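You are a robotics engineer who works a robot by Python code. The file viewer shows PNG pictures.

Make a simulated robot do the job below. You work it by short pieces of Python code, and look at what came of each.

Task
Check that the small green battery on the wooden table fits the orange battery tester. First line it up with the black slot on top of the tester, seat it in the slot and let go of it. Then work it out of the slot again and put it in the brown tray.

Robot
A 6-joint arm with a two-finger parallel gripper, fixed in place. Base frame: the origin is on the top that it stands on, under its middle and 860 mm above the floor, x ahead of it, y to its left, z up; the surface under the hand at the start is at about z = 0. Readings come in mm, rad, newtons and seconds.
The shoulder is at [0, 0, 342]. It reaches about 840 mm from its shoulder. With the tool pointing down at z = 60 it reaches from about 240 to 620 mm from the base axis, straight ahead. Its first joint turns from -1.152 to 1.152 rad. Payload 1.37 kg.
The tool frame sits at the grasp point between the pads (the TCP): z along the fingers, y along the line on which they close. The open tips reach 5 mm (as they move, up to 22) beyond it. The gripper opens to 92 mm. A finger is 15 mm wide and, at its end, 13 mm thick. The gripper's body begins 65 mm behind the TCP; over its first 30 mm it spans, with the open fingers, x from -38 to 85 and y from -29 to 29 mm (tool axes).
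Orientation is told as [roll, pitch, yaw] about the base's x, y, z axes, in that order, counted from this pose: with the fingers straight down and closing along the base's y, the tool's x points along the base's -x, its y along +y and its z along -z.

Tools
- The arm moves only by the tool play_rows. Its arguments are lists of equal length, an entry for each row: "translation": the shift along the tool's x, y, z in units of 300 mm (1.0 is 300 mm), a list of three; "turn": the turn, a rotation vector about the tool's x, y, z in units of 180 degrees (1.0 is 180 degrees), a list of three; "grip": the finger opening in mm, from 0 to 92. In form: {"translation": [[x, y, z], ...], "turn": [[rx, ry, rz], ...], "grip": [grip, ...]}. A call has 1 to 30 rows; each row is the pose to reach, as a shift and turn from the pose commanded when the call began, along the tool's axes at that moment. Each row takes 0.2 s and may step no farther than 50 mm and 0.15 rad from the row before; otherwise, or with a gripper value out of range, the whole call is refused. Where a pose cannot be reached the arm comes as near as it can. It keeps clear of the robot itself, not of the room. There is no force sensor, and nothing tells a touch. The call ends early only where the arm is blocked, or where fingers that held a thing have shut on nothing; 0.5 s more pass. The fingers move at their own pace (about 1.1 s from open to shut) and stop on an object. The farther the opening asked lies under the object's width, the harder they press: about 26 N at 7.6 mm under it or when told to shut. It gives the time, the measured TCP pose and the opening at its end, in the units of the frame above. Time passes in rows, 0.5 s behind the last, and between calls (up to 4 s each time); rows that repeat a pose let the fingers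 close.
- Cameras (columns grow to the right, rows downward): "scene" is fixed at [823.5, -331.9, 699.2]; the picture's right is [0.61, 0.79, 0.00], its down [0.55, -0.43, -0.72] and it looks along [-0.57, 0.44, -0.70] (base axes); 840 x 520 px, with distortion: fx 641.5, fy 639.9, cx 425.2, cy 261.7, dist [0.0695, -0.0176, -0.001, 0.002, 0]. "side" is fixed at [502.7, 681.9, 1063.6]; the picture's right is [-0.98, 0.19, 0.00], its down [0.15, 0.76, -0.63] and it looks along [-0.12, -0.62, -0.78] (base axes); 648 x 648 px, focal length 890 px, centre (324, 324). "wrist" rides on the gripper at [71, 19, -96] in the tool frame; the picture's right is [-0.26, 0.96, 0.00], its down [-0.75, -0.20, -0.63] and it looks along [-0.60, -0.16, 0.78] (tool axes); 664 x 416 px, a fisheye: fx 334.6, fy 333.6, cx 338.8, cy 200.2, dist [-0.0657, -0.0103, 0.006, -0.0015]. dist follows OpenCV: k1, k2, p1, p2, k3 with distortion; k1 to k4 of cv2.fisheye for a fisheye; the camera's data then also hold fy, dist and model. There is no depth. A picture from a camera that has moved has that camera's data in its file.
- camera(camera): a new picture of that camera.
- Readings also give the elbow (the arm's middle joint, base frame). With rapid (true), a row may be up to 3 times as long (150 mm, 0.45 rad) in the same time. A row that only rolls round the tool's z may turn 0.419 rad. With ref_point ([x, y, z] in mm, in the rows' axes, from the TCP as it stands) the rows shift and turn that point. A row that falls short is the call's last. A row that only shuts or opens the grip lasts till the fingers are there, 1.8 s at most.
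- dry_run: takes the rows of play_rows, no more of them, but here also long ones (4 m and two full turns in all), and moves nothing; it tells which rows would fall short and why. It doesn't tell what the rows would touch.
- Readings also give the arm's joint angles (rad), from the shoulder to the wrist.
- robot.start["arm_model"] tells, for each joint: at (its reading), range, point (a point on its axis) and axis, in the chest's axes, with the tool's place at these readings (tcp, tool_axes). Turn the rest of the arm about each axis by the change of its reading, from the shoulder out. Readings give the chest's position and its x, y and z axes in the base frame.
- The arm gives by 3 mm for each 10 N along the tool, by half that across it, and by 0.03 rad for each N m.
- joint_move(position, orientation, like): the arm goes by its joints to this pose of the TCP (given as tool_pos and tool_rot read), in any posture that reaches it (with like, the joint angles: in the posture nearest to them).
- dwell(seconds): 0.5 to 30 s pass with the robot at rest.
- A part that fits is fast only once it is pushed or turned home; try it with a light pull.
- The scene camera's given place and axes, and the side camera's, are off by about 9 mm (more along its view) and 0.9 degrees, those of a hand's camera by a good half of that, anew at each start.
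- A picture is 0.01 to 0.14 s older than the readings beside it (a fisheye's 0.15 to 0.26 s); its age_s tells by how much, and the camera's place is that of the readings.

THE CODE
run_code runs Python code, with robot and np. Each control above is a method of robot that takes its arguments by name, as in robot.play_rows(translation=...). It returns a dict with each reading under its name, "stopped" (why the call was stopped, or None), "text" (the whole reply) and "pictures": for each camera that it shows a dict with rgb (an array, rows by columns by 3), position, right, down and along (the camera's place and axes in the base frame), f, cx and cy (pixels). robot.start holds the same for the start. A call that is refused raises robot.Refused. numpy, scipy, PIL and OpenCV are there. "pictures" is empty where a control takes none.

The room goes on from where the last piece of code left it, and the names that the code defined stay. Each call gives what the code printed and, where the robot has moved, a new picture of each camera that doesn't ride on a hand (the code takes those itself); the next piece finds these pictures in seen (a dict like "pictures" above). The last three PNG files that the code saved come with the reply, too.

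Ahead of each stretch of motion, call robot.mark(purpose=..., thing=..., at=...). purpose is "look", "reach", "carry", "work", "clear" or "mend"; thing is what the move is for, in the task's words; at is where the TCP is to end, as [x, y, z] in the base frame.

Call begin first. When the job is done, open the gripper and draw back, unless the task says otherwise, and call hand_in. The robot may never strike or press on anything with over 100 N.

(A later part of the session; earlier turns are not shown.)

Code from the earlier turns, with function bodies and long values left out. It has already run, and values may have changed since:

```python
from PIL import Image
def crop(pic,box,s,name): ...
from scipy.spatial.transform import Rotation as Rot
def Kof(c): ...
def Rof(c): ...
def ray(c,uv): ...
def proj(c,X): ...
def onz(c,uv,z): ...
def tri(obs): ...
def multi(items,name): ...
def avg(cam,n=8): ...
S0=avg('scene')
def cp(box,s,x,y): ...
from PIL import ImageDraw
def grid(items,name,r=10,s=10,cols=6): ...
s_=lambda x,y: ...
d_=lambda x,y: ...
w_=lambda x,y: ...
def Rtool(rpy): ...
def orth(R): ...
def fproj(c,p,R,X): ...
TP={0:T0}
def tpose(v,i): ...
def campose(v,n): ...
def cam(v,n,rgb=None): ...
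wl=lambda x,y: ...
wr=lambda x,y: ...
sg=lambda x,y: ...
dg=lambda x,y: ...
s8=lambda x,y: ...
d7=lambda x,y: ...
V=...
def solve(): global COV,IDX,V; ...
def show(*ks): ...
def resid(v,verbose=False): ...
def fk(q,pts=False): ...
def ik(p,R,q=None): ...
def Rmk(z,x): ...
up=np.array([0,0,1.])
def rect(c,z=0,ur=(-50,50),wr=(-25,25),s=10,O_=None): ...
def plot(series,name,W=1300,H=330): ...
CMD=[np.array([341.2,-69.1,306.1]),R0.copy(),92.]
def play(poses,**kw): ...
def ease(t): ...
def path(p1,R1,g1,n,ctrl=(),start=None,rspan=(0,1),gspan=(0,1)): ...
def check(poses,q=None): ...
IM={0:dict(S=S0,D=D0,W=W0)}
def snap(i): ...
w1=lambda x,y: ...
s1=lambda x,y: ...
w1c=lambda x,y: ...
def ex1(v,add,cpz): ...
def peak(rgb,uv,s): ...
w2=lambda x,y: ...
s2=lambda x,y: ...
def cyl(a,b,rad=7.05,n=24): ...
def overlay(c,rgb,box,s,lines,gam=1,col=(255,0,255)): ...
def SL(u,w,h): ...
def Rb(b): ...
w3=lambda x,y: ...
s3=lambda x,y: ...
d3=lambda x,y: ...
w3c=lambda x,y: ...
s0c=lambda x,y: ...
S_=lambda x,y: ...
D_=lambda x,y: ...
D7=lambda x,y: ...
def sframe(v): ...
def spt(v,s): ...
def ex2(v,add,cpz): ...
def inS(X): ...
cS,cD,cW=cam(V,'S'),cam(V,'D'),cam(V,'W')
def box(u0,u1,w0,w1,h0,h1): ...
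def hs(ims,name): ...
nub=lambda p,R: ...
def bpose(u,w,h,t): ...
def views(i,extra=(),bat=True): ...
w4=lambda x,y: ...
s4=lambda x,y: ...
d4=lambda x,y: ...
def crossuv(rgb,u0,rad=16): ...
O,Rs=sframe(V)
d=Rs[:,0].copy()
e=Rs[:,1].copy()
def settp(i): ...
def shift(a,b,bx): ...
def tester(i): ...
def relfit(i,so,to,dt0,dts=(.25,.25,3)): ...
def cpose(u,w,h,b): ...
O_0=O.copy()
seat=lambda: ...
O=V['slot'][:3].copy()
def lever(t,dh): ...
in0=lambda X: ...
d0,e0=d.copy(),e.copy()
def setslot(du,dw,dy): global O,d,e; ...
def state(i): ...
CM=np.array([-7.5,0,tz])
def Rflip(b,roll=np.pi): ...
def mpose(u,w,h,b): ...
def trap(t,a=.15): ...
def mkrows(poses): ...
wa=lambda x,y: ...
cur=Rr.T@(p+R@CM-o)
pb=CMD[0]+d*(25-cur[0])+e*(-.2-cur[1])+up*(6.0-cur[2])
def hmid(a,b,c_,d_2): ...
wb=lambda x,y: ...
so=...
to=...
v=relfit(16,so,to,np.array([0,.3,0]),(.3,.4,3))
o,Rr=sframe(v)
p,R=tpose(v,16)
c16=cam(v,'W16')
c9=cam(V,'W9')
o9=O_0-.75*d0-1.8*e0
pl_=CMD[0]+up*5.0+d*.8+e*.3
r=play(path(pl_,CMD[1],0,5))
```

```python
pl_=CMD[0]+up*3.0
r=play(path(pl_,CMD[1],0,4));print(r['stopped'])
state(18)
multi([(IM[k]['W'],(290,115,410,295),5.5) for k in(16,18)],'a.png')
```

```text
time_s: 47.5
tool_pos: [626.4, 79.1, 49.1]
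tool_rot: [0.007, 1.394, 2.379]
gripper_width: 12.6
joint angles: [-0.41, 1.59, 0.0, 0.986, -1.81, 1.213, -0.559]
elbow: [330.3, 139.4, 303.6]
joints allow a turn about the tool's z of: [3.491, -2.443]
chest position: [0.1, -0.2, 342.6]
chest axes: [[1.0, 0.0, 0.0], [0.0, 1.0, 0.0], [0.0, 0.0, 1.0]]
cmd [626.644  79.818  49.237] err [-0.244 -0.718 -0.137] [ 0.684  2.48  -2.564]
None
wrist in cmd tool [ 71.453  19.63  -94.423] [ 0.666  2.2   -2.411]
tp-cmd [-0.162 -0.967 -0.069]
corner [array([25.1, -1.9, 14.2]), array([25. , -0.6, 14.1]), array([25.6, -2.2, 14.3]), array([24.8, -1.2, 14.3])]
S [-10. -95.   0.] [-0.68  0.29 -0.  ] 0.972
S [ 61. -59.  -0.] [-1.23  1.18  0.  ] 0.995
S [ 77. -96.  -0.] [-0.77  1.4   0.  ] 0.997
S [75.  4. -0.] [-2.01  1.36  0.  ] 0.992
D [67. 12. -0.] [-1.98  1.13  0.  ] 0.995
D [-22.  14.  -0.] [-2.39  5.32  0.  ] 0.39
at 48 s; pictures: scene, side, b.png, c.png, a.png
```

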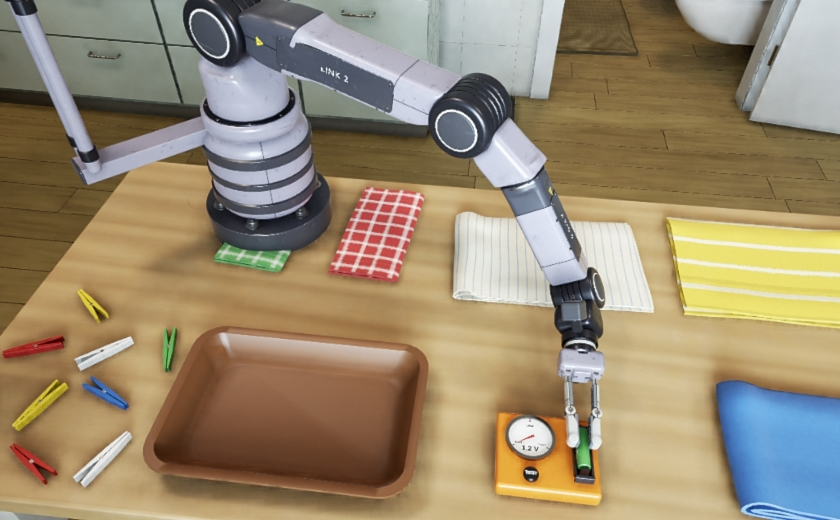

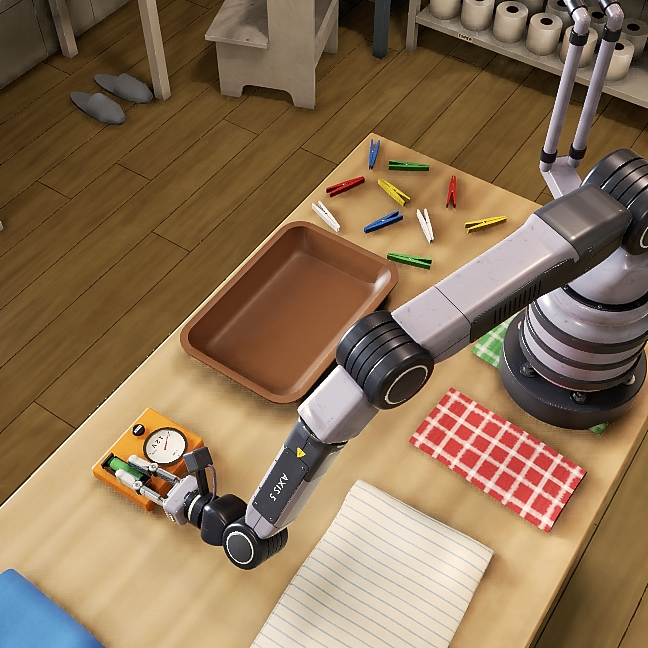

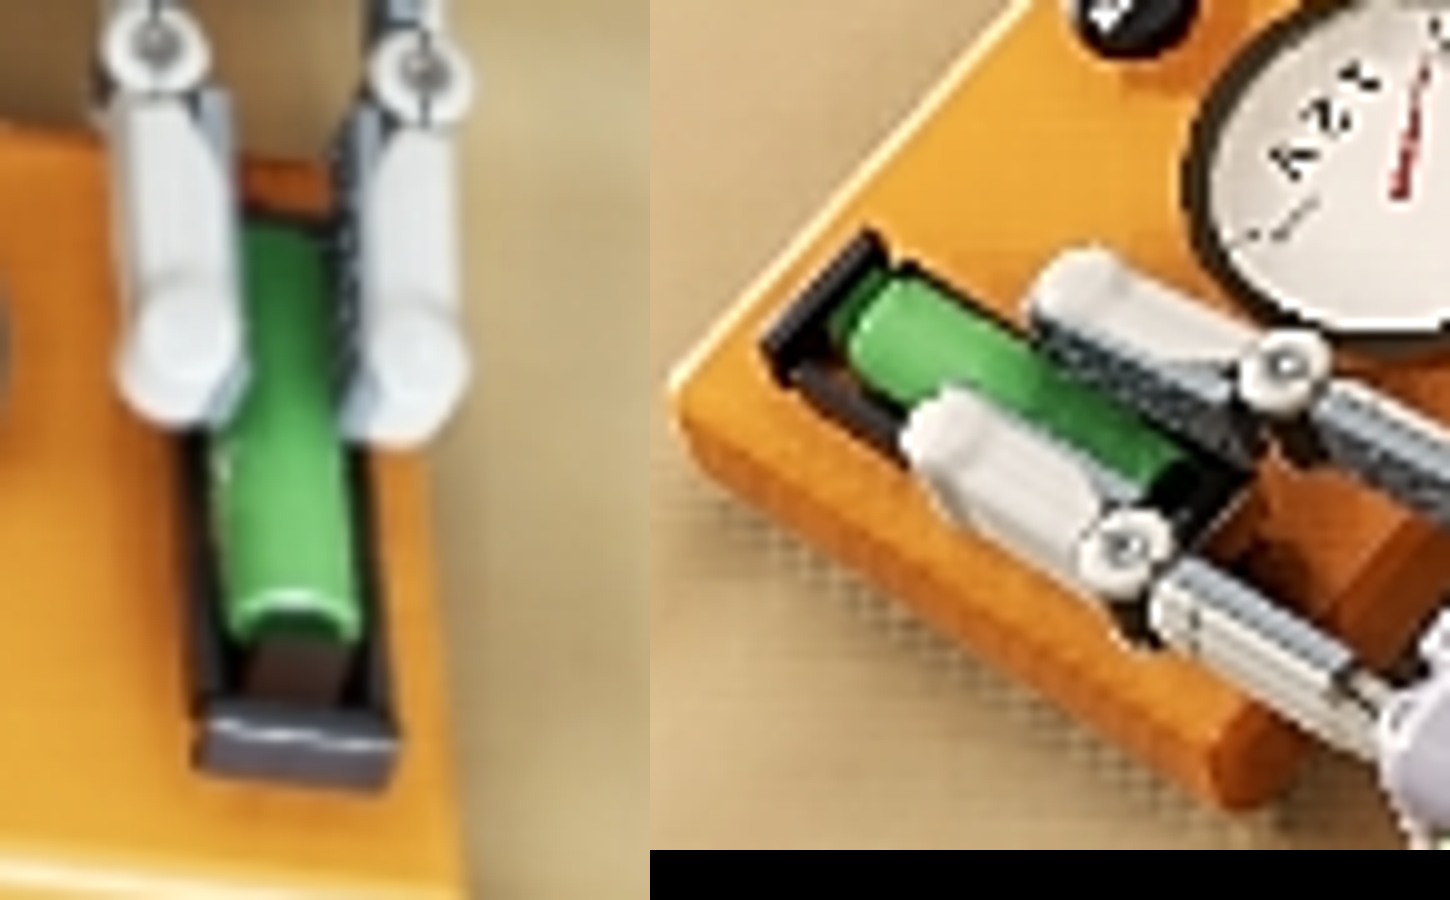

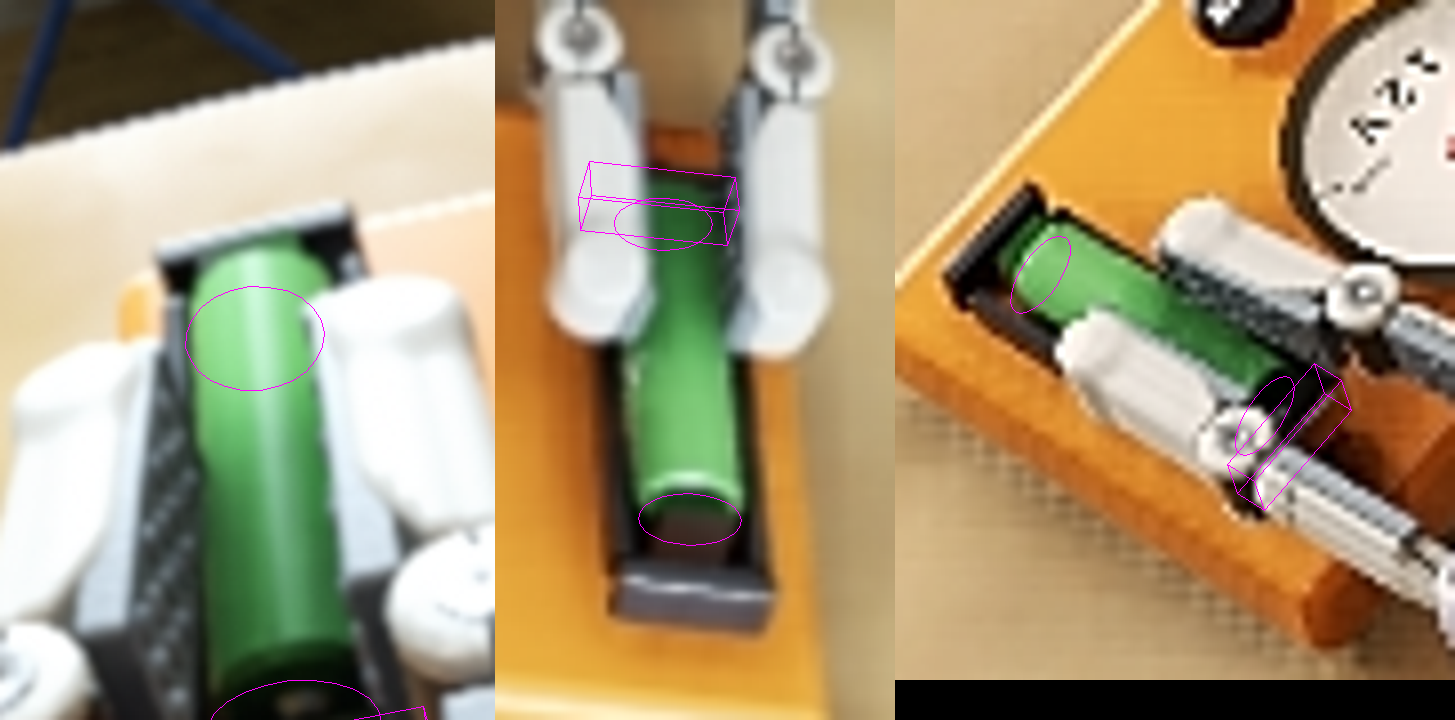

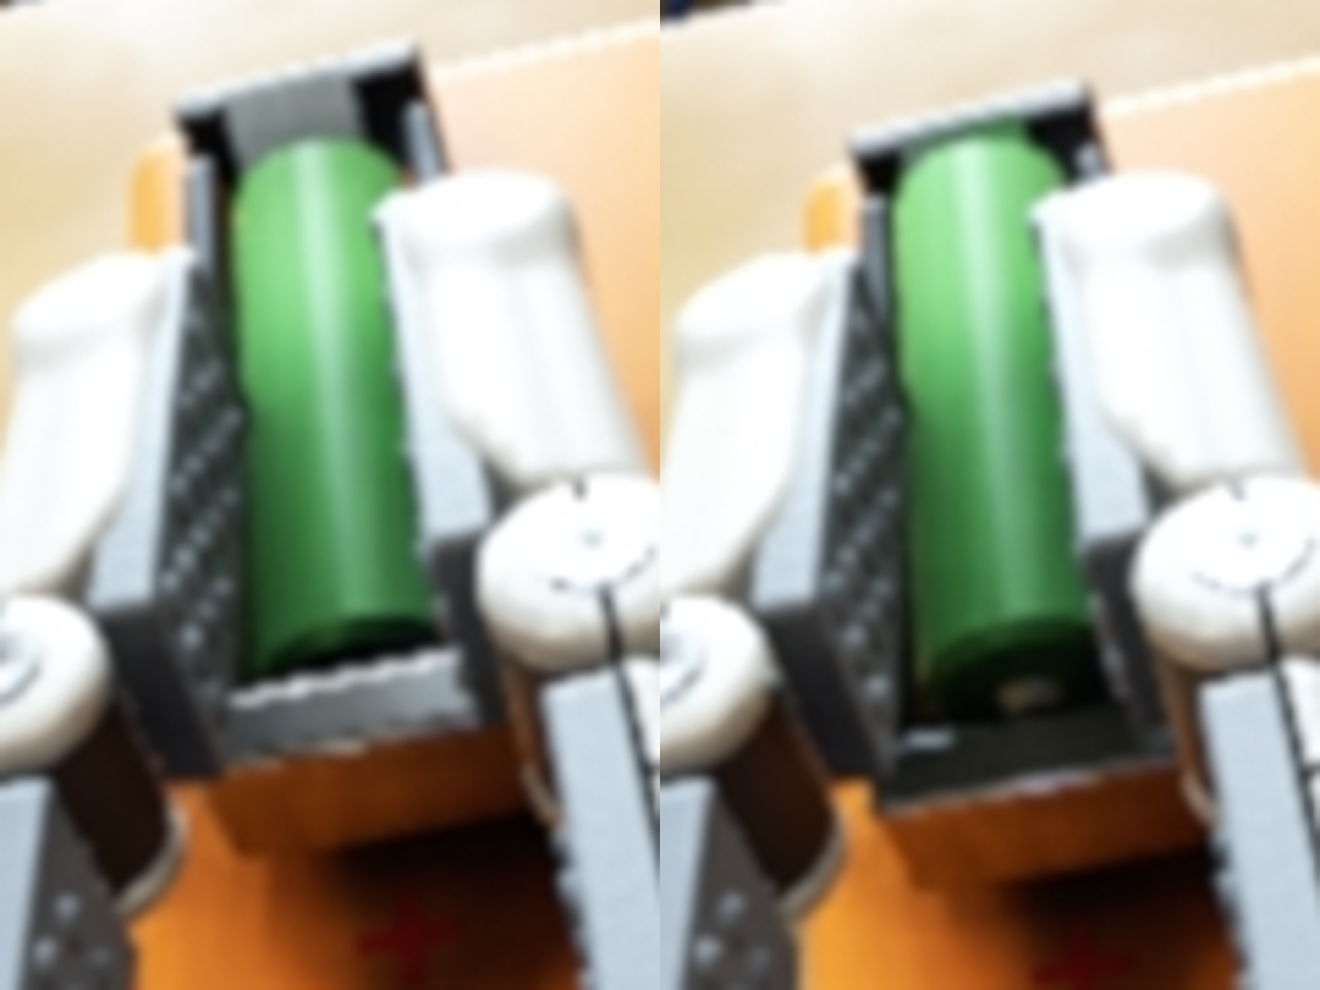

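```python
TCn=np.array([381.,-169,0])
ims=[]
for c in(cS,cD):
    im,us,ws=rect(c,37,(-130,130),(-180,180),2.5,TCn);im=Image.fromarray(im);dr=ImageDraw.Draw(im)
    for t in range(-100,101,50):dr.line([(t+130)*2.5,0,(t+130)*2.5,900],fill=(0,255,255))
    for t in range(-150,151,50):dr.line([0,(180-t)*2.5,650,(180-t)*2.5],fill=(0,255,255))
    ims.append(im)
hs(ims,'a.png')
p16,R16=tpose(V,16)
hM=R16.T@(SL(50,0,7.15)-(p16+up*.7));hP=R16.T@(SL(1.5,0,7.15)-(p16+up*.7));hM[1]=hP[1]=0;print(hM,hP)
```

```text
[-5.165  0.    45.493] [-13.288   0.     -2.322]
at 48 s; pictures: a.png
```

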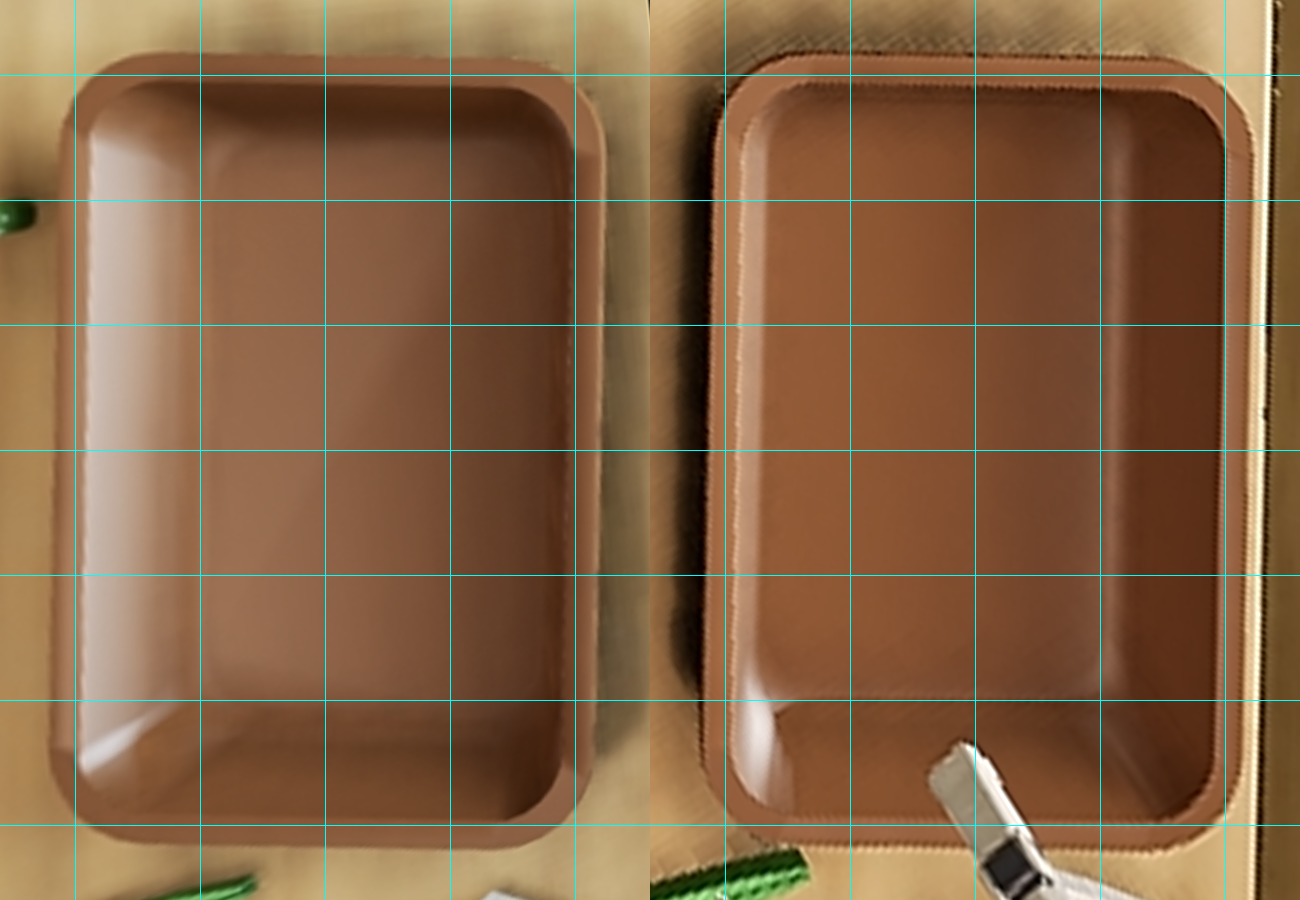

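```python
def height(X):
    q=X-TCn;u=np.abs(q@d-1);w=np.abs(q@e);h=np.zeros(len(X))
    k=np.maximum(u-69,0);l=np.maximum(w-118,0);rr=np.hypot(k,l)
    h=np.where(rr<42,np.interp(rr,[0,5,26,42],[4,4,38,38]),h)
    s=X-O;su=s@d;sw=s@e
    h=np.where((su>-23)&(su<80)&(sw>-100)&(sw<22),31,h)
    h=np.where((su>-7)&(su<64)&(np.abs(sw)<12),38.5,h)
    h=np.where((su<-222)&(sw>-190),15,h)
    return h
ang=np.linspace(0,2*np.pi,16,endpoint=False)
HP=np.array([[-38,y,z] for y in(-15,15) for z in(-65,-95)]+[[-18,y,z] for y in(-29,29) for z in(-65,-95)]+[[rad*np.cos(a),rad*np.sin(a),z] for z,rad in[(-105,25),(-125,30),(-145,33),(-165,35),(-194,47),(-220,40)] for a in ang])
BP=np.vstack(cyl(hM,hP,7.15))
az=np.radians(-112);hh=np.array([np.cos(az),np.sin(az),0]);al=np.radians(66)
Rt=Rmk(np.sin(al)*hh-np.cos(al)*up,up)
ctr=TCn+hh*22
pt=ctr-Rt@((hM+hP)/2);pt[2]=6.0-(BP@Rt.T)[:,2].min();print(pt)
p0=CMD[0].copy();Rc=CMD[1].copy()
ps=[(p0+up*z,Rc,0) for z in(.8,2.8,5.6,9.2,13.6,19)]
ps0=ps[-1][0];ctrl=[ps0,ps0+[0,0,35],ps0+[-20,-20,70],pt+[30,30,130],pt+[0,0,45],pt];rv=Rot.from_matrix(Rc.T@Rt).as_rotvec();n=24
for i in range(1,n+1):
    t=i/n;s=ease(t)+.85*t*(1-t)**2;q_=ctrl
    while len(q_)>1:q_=[a*(1-s)+b*s for a,b in zip(q_,q_[1:])]
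    ps.append((q_[0],Rc@Rot.from_rotvec(rv*ease(min(t/.85,1))).as_matrix(),0))
check(ps)
for nm,P_ in(('hand',HP),('bat',BP)):print(nm,[int(((p+P_@R.T)[:,2]-height(p+P_@R.T)).min()) for p,R,g in ps])
print(robot.dry_run(**mkrows(ps))['text'])
```

```text
[ 378.74  -174.594   36.148]
[626.6  79.8  50. ] 0 step 0.8 0.000 [-0.41  1.59  1.   -1.82  1.22 -0.55] er 0.0 low 23.9
[626.6  79.8  52. ] 0 step 2.0 0.000 [-0.41  1.58  1.   -1.82  1.22 -0.55] er 0.0 low 25.9
[626.6  79.8  54.8] 0 step 2.8 0.000 [-0.41  1.57  1.01 -1.82  1.22 -0.55] er 0.0 low 28.7
[626.6  79.8  58.4] 0 step 3.6 0.000 [-0.41  1.56  1.03 -1.82  1.22 -0.55] er 0.0 low 32.3
[626.6  79.8  62.8] 0 step 4.4 0.000 [-0.41  1.55  1.04 -1.82  1.22 -0.54] er 0.0 low 36.7
[626.6  79.8  68.2] 0 step 5.4 0.000 [-0.41  1.53  1.06 -1.82  1.22 -0.54] er 0.0 low 42.1
[626.3  79.5  74.8] 0 step 6.6 0.008 [-0.41  1.51  1.07 -1.81  1.22 -0.55] er 0.0 low 48.8
[624.7  77.8  82. ] 0 step 7.6 0.024 [-0.41  1.5   1.08 -1.78  1.23 -0.56] er 0.0 low 56.2
[621.1  74.2  89.7] 0 step 9.3 0.038 [-0.41  1.48  1.09 -1.74  1.24 -0.57] er 0.0 low 64.3
[614.7  67.6  97.7] 0 step 12.1 0.051 [-0.41  1.45  1.12 -1.7   1.25 -0.57] er 0.0 low 72.7
[604.8  57.5 105.5] 0 step 16.1 0.061 [-0.4   1.42  1.15 -1.65  1.27 -0.56] er 0.0 low 81.2
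[591.3  43.6 112.7] 0 step 20.7 0.070 [-0.39  1.38  1.21 -1.6   1.29 -0.54] er 0.0 low 89.3
[574.1  26.  119. ] 0 step 25.4 0.077 [-0.38  1.34  1.28 -1.55  1.31 -0.51] er 0.0 low 96.6
[553.8   5.1 123.8] 0 step 29.5 0.083 [-0.35  1.3   1.36 -1.5   1.32 -0.46] er 0.0 low 102.5
[531.1 -18.2 126.6] 0 step 32.6 0.086 [-0.32  1.26  1.44 -1.45  1.32 -0.41] er 0.0 low 106.6
[507.3 -42.8 127.2] 0 step 34.3 0.088 [-0.29  1.23  1.52 -1.41  1.32 -0.36] er 0.0 low 108.5
[483.4 -67.3 125.4] 0 step 34.3 0.089 [-0.25  1.21  1.59 -1.37  1.31 -0.32] er 0.0 low 108.1
[460.6 -90.7 121.1] 0 step 32.9 0.087 [-0.2   1.2   1.64 -1.34  1.3  -0.27] er 0.0 low 105.3
[ 440.1 -111.8  114.6] 0 step 30.1 0.084 [-0.16  1.2   1.68 -1.31  1.28 -0.24] er 0.0 low 99.6
[ 422.5 -129.8  106.2] 0 step 26.6 0.080 [-0.11  1.21  1.69 -1.28  1.27 -0.22] er 0.0 low 91.0
[ 408.3 -144.4   96.4] 0 step 22.6 0.073 [-0.08  1.22  1.69 -1.25  1.26 -0.21] er 0.0 low 81.0
[ 397.4 -155.5   86. ] 0 step 18.7 0.065 [-0.04  1.24  1.68 -1.21  1.25 -0.2 ] er 0.0 low 70.4
[ 389.7 -163.5   75.5] 0 step 15.3 0.055 [-0.02  1.27  1.66 -1.18  1.24 -0.21] er 0.0 low 59.8
[ 384.6 -168.7   65.6] 0 step 12.3 0.043 [ 0.    1.29  1.63 -1.16  1.24 -0.21] er 0.0 low 49.9
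[ 381.5 -171.8   56.7] 0 step 9.9 0.030 [ 0.01  1.31  1.61 -1.14  1.24 -0.21] er 0.0 low 41.0
[ 379.8 -173.5   49.3] 0 step 7.8 0.015 [ 0.02  1.33  1.59 -1.13  1.24 -0.21] er 0.0 low 33.5
[ 379.1 -174.3   43.5] 0 step 5.9 0.001 [ 0.02  1.35  1.58 -1.13  1.24 -0.21] er 0.0 low 27.7
[ 378.8 -174.5   39.4] 0 step 4.1 0.000 [ 0.02  1.36  1.57 -1.13  1.23 -0.21] er 0.0 low 23.6
[ 378.7 -174.6   37. ] 0 step 2.5 0.000 [ 0.02  1.37  1.57 -1.13  1.23 -0.21] er 0.0 low 21.2
[ 378.7 -174.6   36.1] 0 step 0.8 0.000 [ 0.02  1.37  1.57 -1.13  1.23 -0.21] er 0.0 low 20.3
hand [23, 25, 28, 32, 36, 42, 48, 56, 64, 72, 81, 89, 96, 102, 107, 109, 108, 67, 63, 66, 79, 71, 61, 52, 44, 37, 31, 27, 24, 23]
bat [-8, -6, -3, 0, 4, 9, 16, 23, 30, 43, 52, 59, 65, 74, 102, 64, 68, 90, 83, 74, 63, 52, 41, 31, 22, 15, 9, 5, 2, 2]
every row is in reach
at 48 s; pictures: scene, side
```

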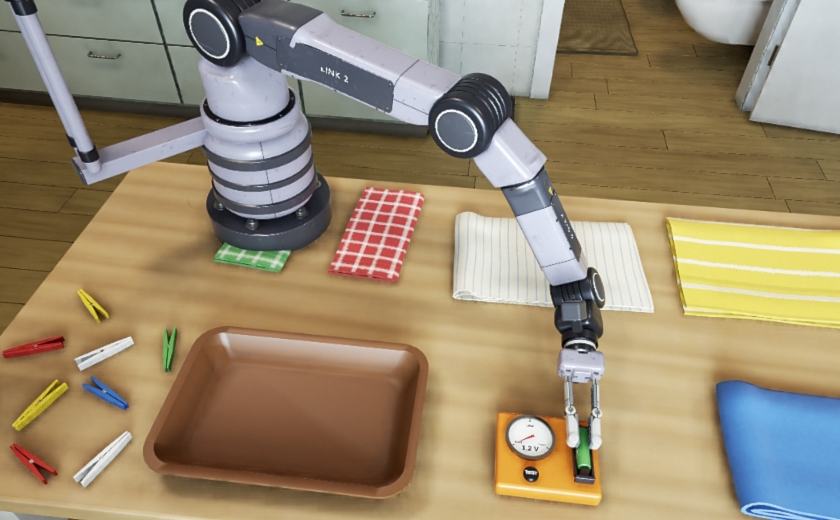

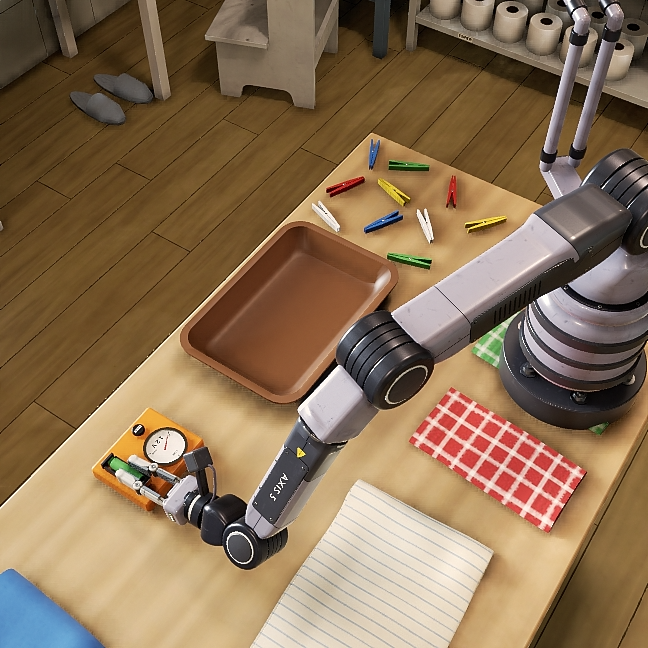

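```python
pl_=CMD[0]+up*16
robot.mark(purpose='work',thing='work the small green battery out of the black slot',at=pl_.round(1).tolist())
r=play(path(pl_,CMD[1],0,8));print(r['stopped'])
state(19)
multi([(IM[k]['W'],(290,115,410,315),5) for k in(18,19)],'a.png')
```

```text
time_s: 49.4
tool_pos: [626.5, 79.3, 63.9]
tool_rot: [0.009, 1.394, 2.379]
gripper_width: 12.6
joint angles: [-0.41, 1.545, 0.0, 1.038, -1.812, 1.215, -0.552]
elbow: [330.6, 141.3, 321.4]
joints allow a turn about the tool's z of: [3.491, -2.443]
chest position: [0.1, -0.2, 342.6]
chest axes: [[1.0, 0.0, 0.0], [0.0, 1.0, 0.0], [0.0, 0.0, 1.0]]
cmd [626.644  79.818  65.237] err [-0.144 -0.518 -1.337] [ 0.432  2.722 -4.533]
None
wrist in cmd tool [ 70.126  18.787 -93.886] [ 1.963  4.643 -2.8  ]
tp-cmd [ 0.204 -0.686 -1.429]
corner [array([25.1, -1.7, 28.9]), array([24.9, -0.9, 29. ]), array([25.8, -1.5, 28.8]), array([24.8, -1.3, 30.3])]
S [-10. -95.   0.] [-0.22  0.83 -0.  ] 0.983
S [ 61. -59.  -0.] [-0.27  1.1   0.  ] 0.997
S [ 77. -96.  -0.] [-0.08  1.22  0.  ] 0.998
S [75.  4. -0.] [-0.53  1.18  0.  ] 0.994
D [67. 12. -0.] [-0.52  1.17  0.  ] 0.994
D [-22.  14.  -0.] [0.21 5.86 0.  ] 0.608
at 49 s; pictures: scene, side, b.png, c.png, a.png
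```

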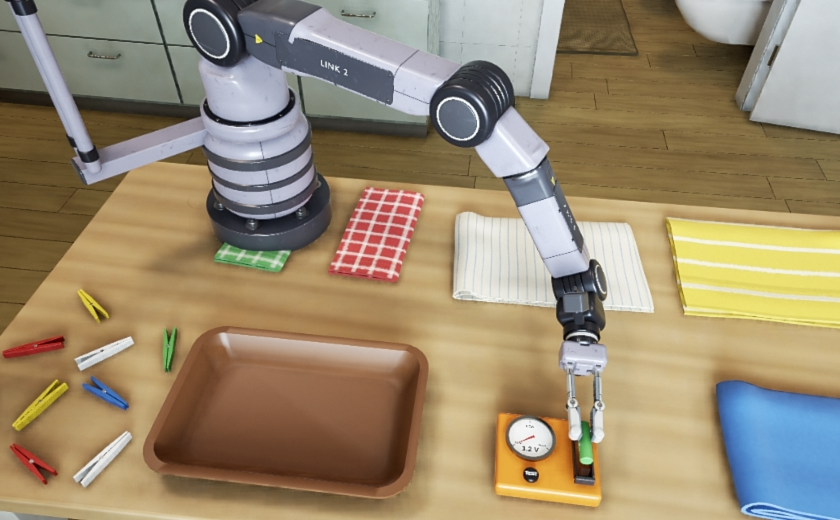

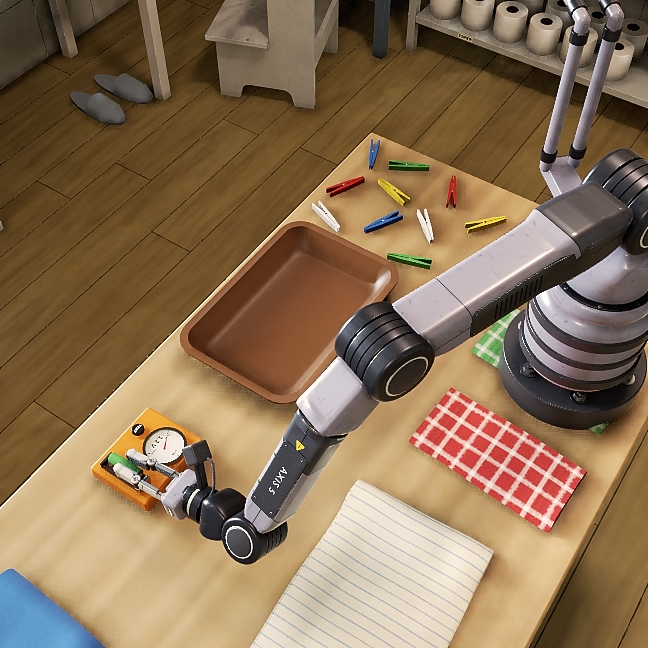

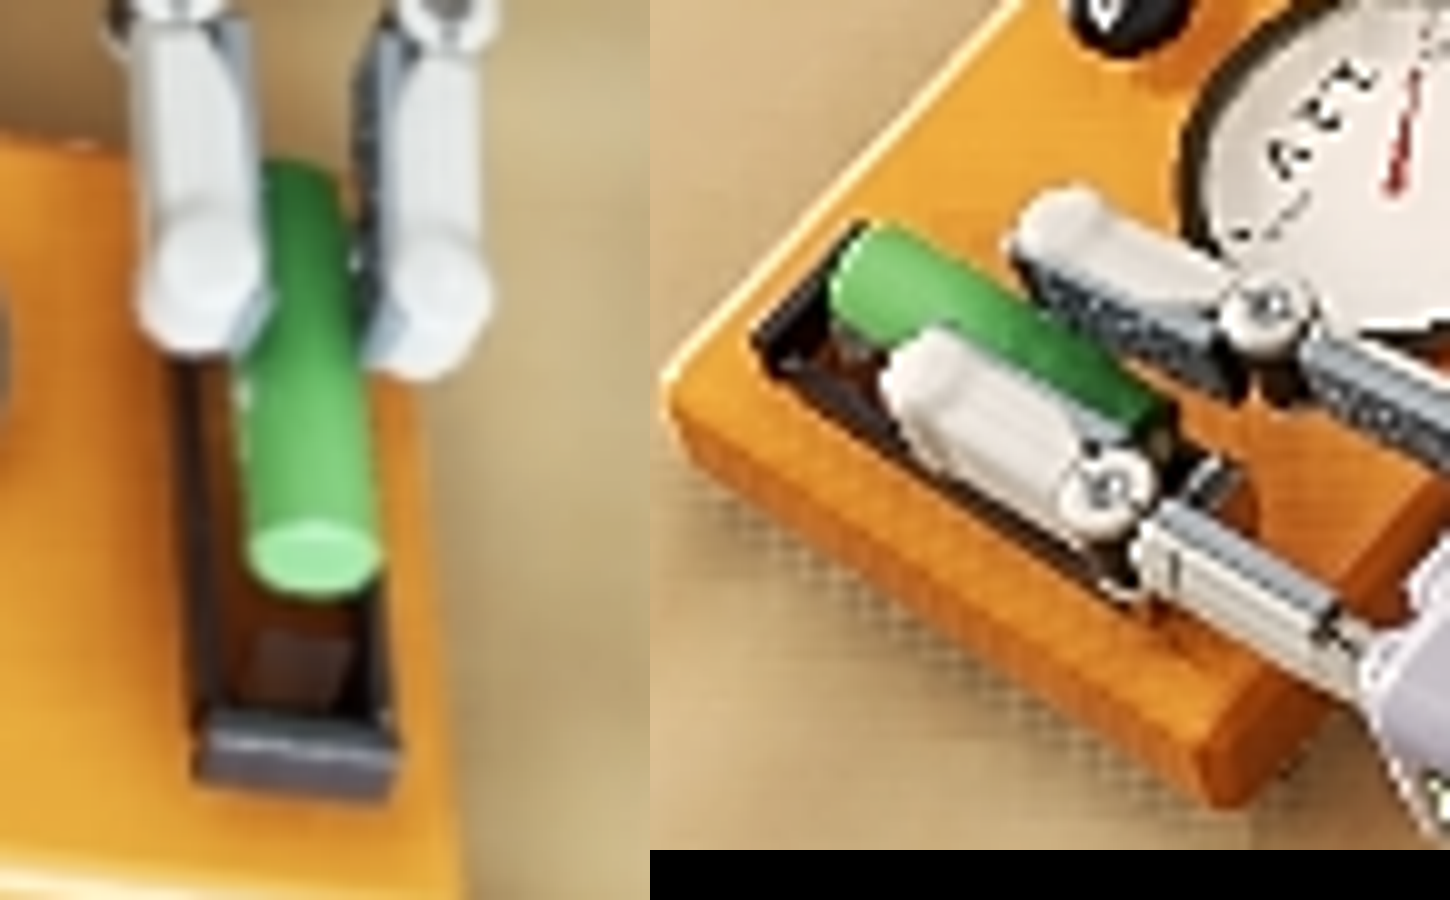

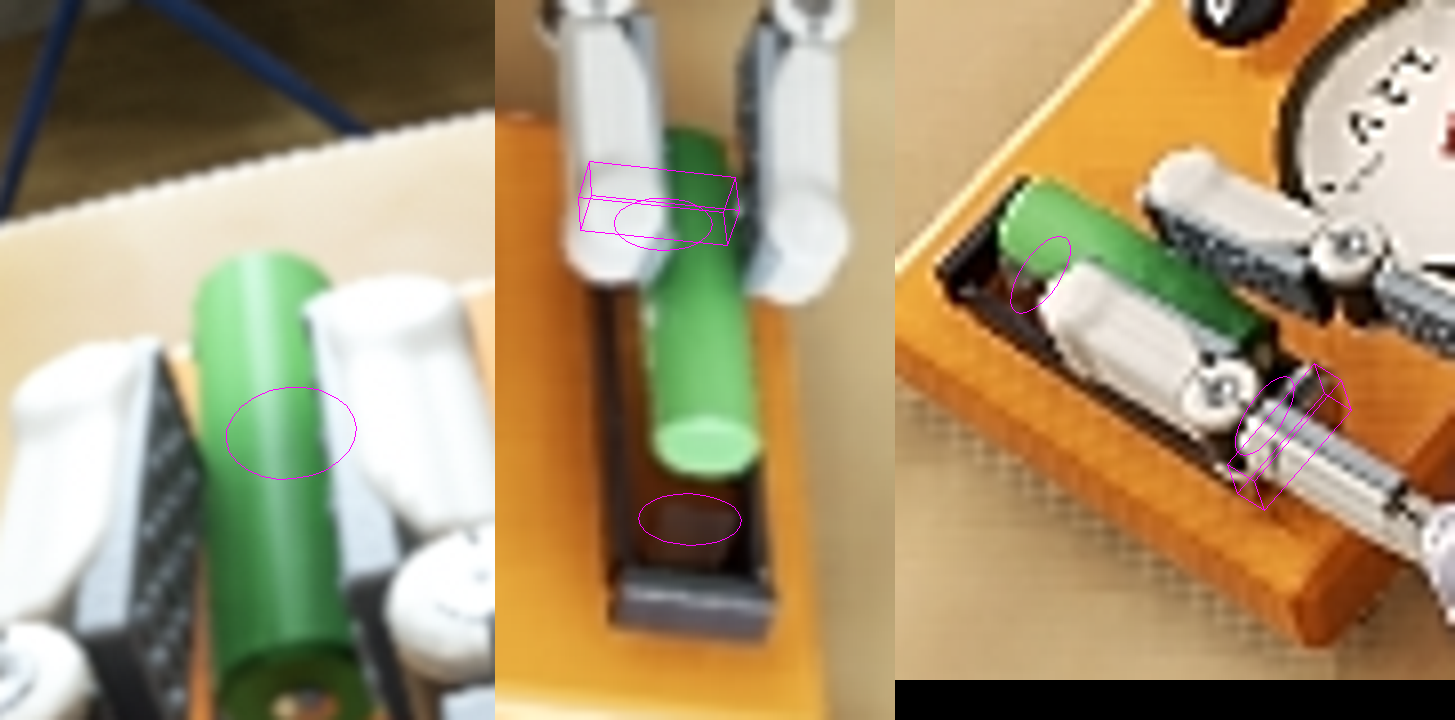

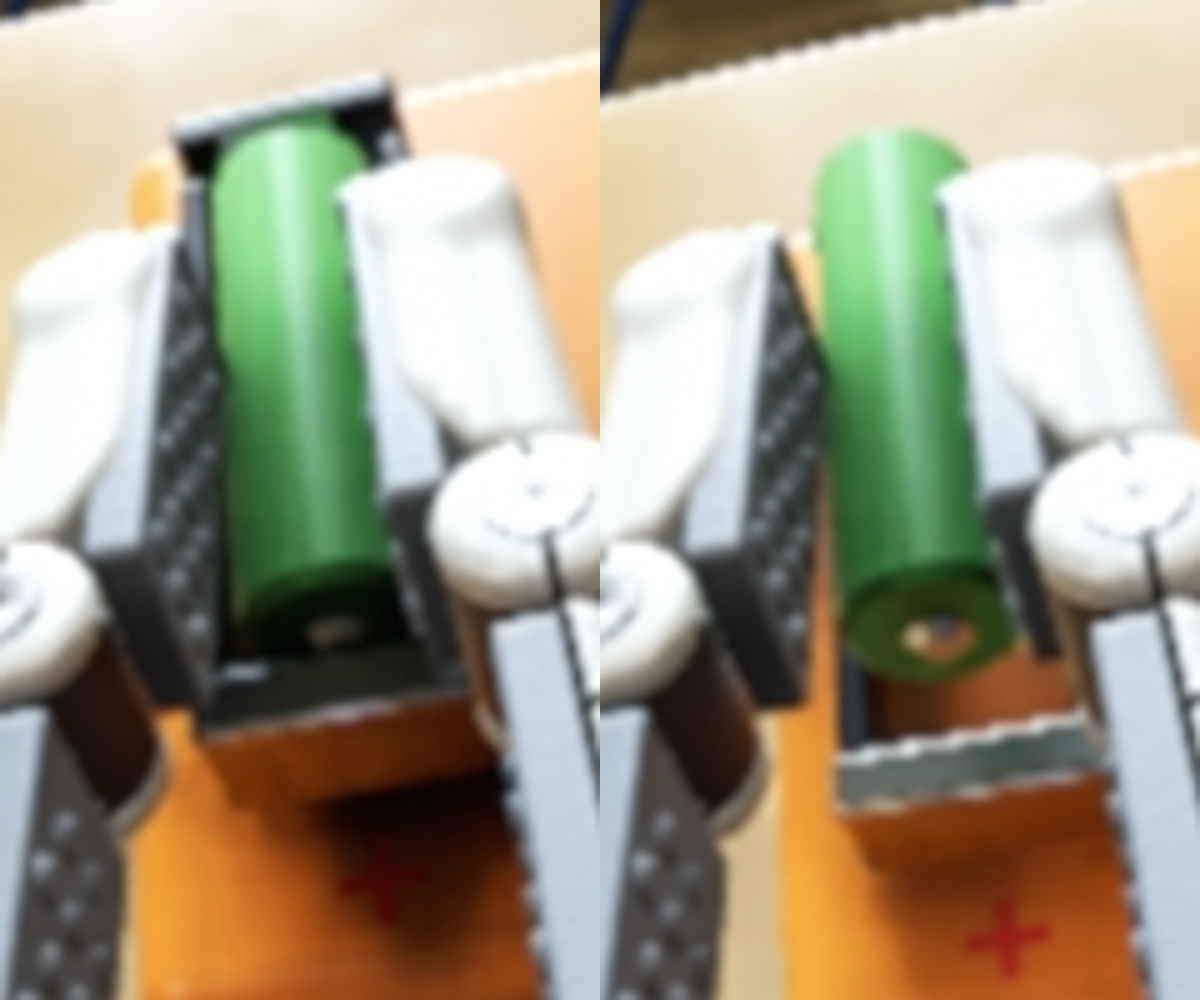

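```python
al=np.radians(71);Rt=Rmk(np.sin(al)*hh-np.cos(al)*up,up)
pt=ctr-Rt@((hM+hP)/2);pt[2]=6.0-(BP@Rt.T)[:,2].min()
ps=path(pt,Rt,0,22,ctrl=[CMD[0]+[0,0,40],(CMD[0]+pt)/2+[0,0,65],pt+[10,10,75]],rspan=(.1,.88))
cl={nm:[int(((p+P_@R.T)[:,2]-height(p+P_@R.T)).min()) for p,R,g in ps] for nm,P_ in(('hand',HP),('bat',BP))};print(cl)
dr_=robot.dry_run(**mkrows(ps))['text'];print(dr_)
assert min(cl['hand'])>=10 and min(cl['bat'])>=1 and 'every row' in dr_
robot.mark(purpose='carry',thing='small green battery to the brown tray',at=pt.round(1).tolist())
r=play(ps);print(r['stopped'])
snap(20);I=IM[20]
crop(I['W'],(0,0,664,416),2,'a.png');multi([(I['S'],(230,340,370,440),6),(I['D'],(250,260,340,360),6)],'b.png')
```

```text
{'hand': [40, 42, 46, 51, 57, 63, 69, 74, 77, 80, 81, 80, 39, 35, 38, 47, 42, 35, 28, 20, 15, 13], 'bat': [7, 10, 14, 18, 28, 36, 41, 44, 52, 79, 40, 42, 67, 61, 53, 44, 35, 25, 16, 8, 3, 2]}
every row is in reach
time_s: 54.1
tool_pos: [380.3, -173.9, 32.1]
tool_rot: [0.006, 1.237, 1.194]
gripper_width: 12.5
joint angles: [0.009, 1.424, 0.0, 1.503, -1.134, 1.323, -0.208]
elbow: [363.0, -3.6, 364.5]
joints allow a turn about the tool's z of: [3.142, -2.793]
chest position: [0.1, -0.2, 342.6]
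chest axes: [[1.0, 0.0, 0.0], [0.0, 1.0, 0.0], [0.0, 0.0, 1.0]]
cmd [ 379.279 -173.26    32.749] err [ 1.021 -0.64  -0.649] [2.755 1.009 1.505]
None
wrist in cmd tool [ 71.262  17.65  -94.516] [4.697 3.593 1.463]
at 54 s; pictures: scene, side, a.png, b.png
```

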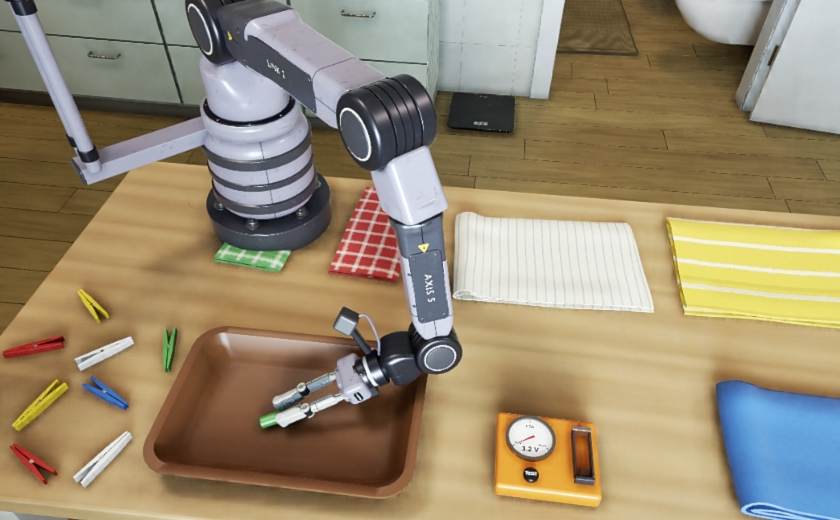

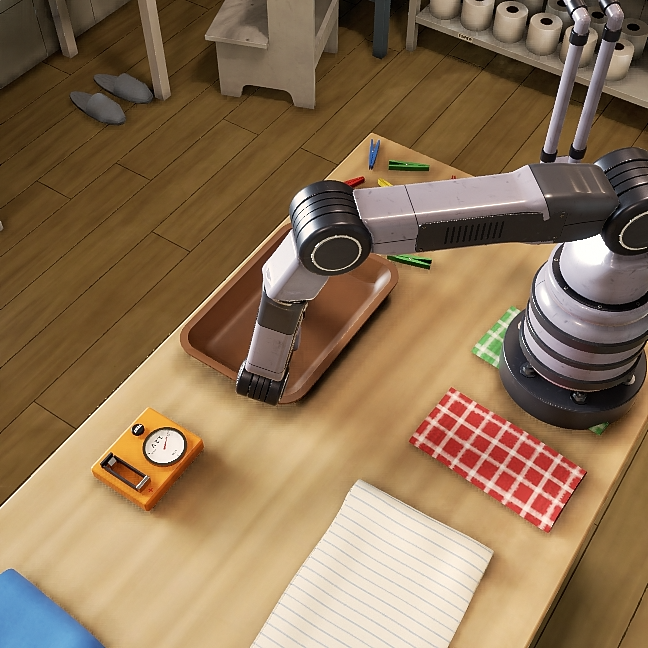

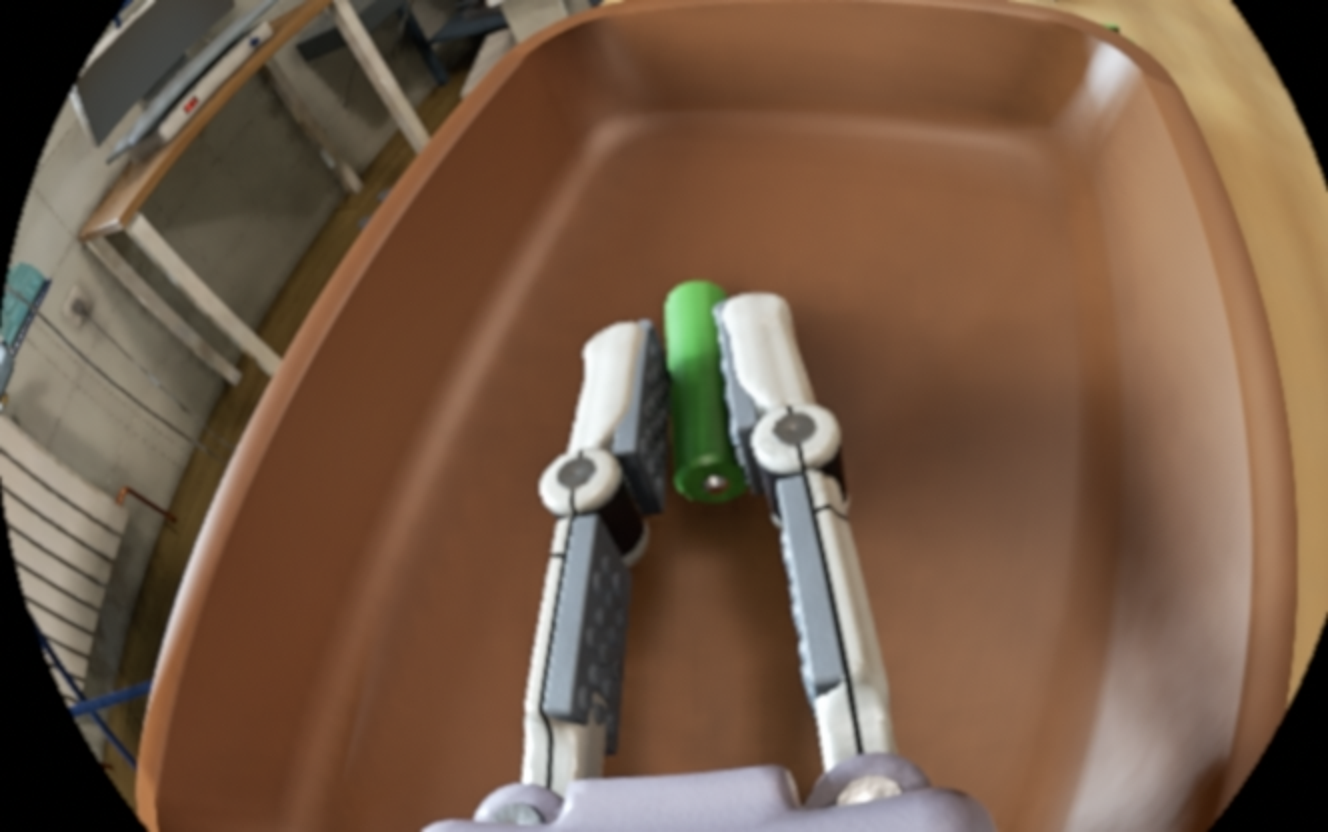

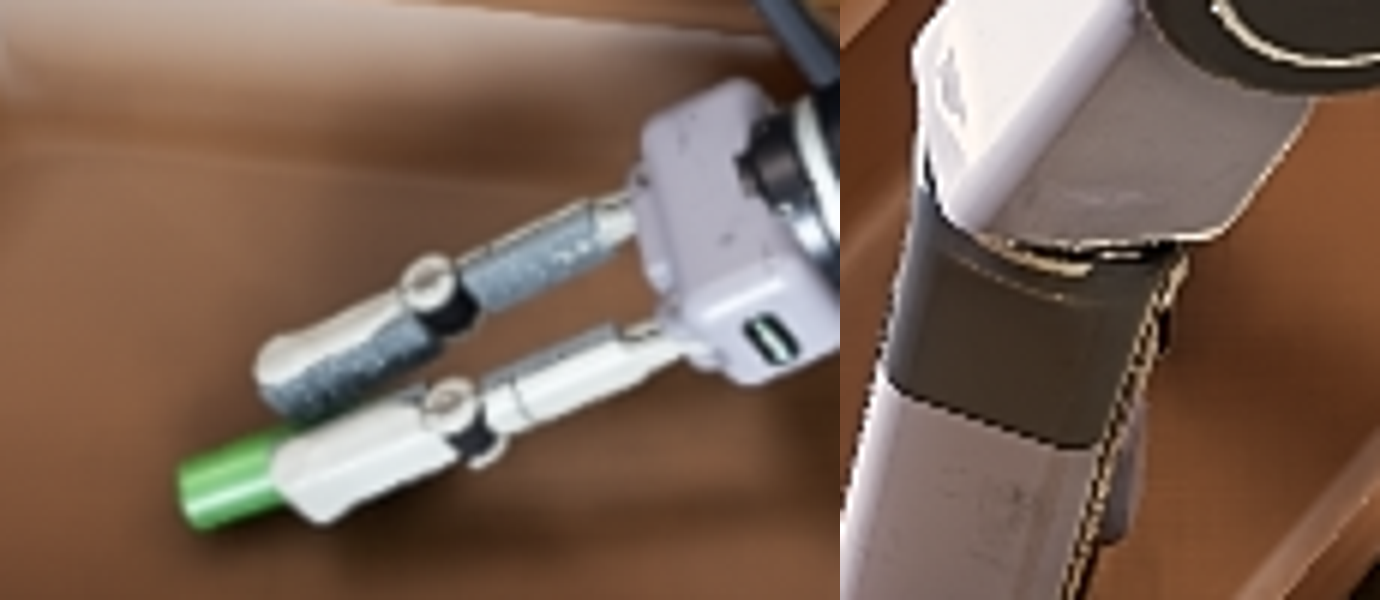

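```python
pz=CMD[0]+up*130-hh*25
robot.mark(purpose='clear',thing='small green battery in the brown tray',at=pz.round(1).tolist())
ps=[(CMD[0],CMD[1],20)];ps+=path(pz,CMD[1],92,11,ctrl=[CMD[0]+up*60],start=ps[0],gspan=(.2,.9))
r=play(ps);print(r['stopped'])
snap(21);I=IM[21]
crop(I['W'],(0,0,664,416),1.6,'a.png')
df=np.vstack([np.abs(I['S']['rgb'].astype(int)-S0['rgb']).clip(0,80)*3]).astype(np.uint8);Image.fromarray(df).save('b.png')
tester(21)
```

```text
time_s: 57.2
tool_pos: [389.3, -151.0, 161.9]
tool_rot: [0.011, 1.241, 1.194]
gripper_width: 91.9
joint angles: [-0.044, 1.096, 0.0, 1.693, -1.061, 1.403, -0.328]
elbow: [333.3, 14.6, 478.4]
joints allow a turn about the tool's z of: [3.316, -2.618]
chest position: [0.1, -0.2, 342.6]
chest axes: [[1.0, 0.0, 0.0], [0.0, 1.0, 0.0], [0.0, 0.0, 1.0]]
cmd [ 388.644 -150.08   162.749] err [ 0.656 -0.92  -0.849] [-0.36   3.991 -3.228]
None
wrist in cmd tool [ 70.689  19.444 -94.031] [0.264 6.203 0.24 ]
S [-10. -95.   0.] [ 0.2   0.53 -0.  ] 0.979
S [ 61. -59.  -0.] [-0.25  1.11  0.  ] 0.997
S [ 77. -96.  -0.] [-0.07  1.2  -0.  ] 0.998
S [75.  4. -0.] [-0.55  1.17  0.  ] 0.995
D [67. 12. -0.] [-0.52  1.05  0.  ] 0.997
D [-22.  14.  -0.] [-0.87  0.7   0.  ] 0.985
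at 57 s; pictures: scene, side, a.png, b.png
```

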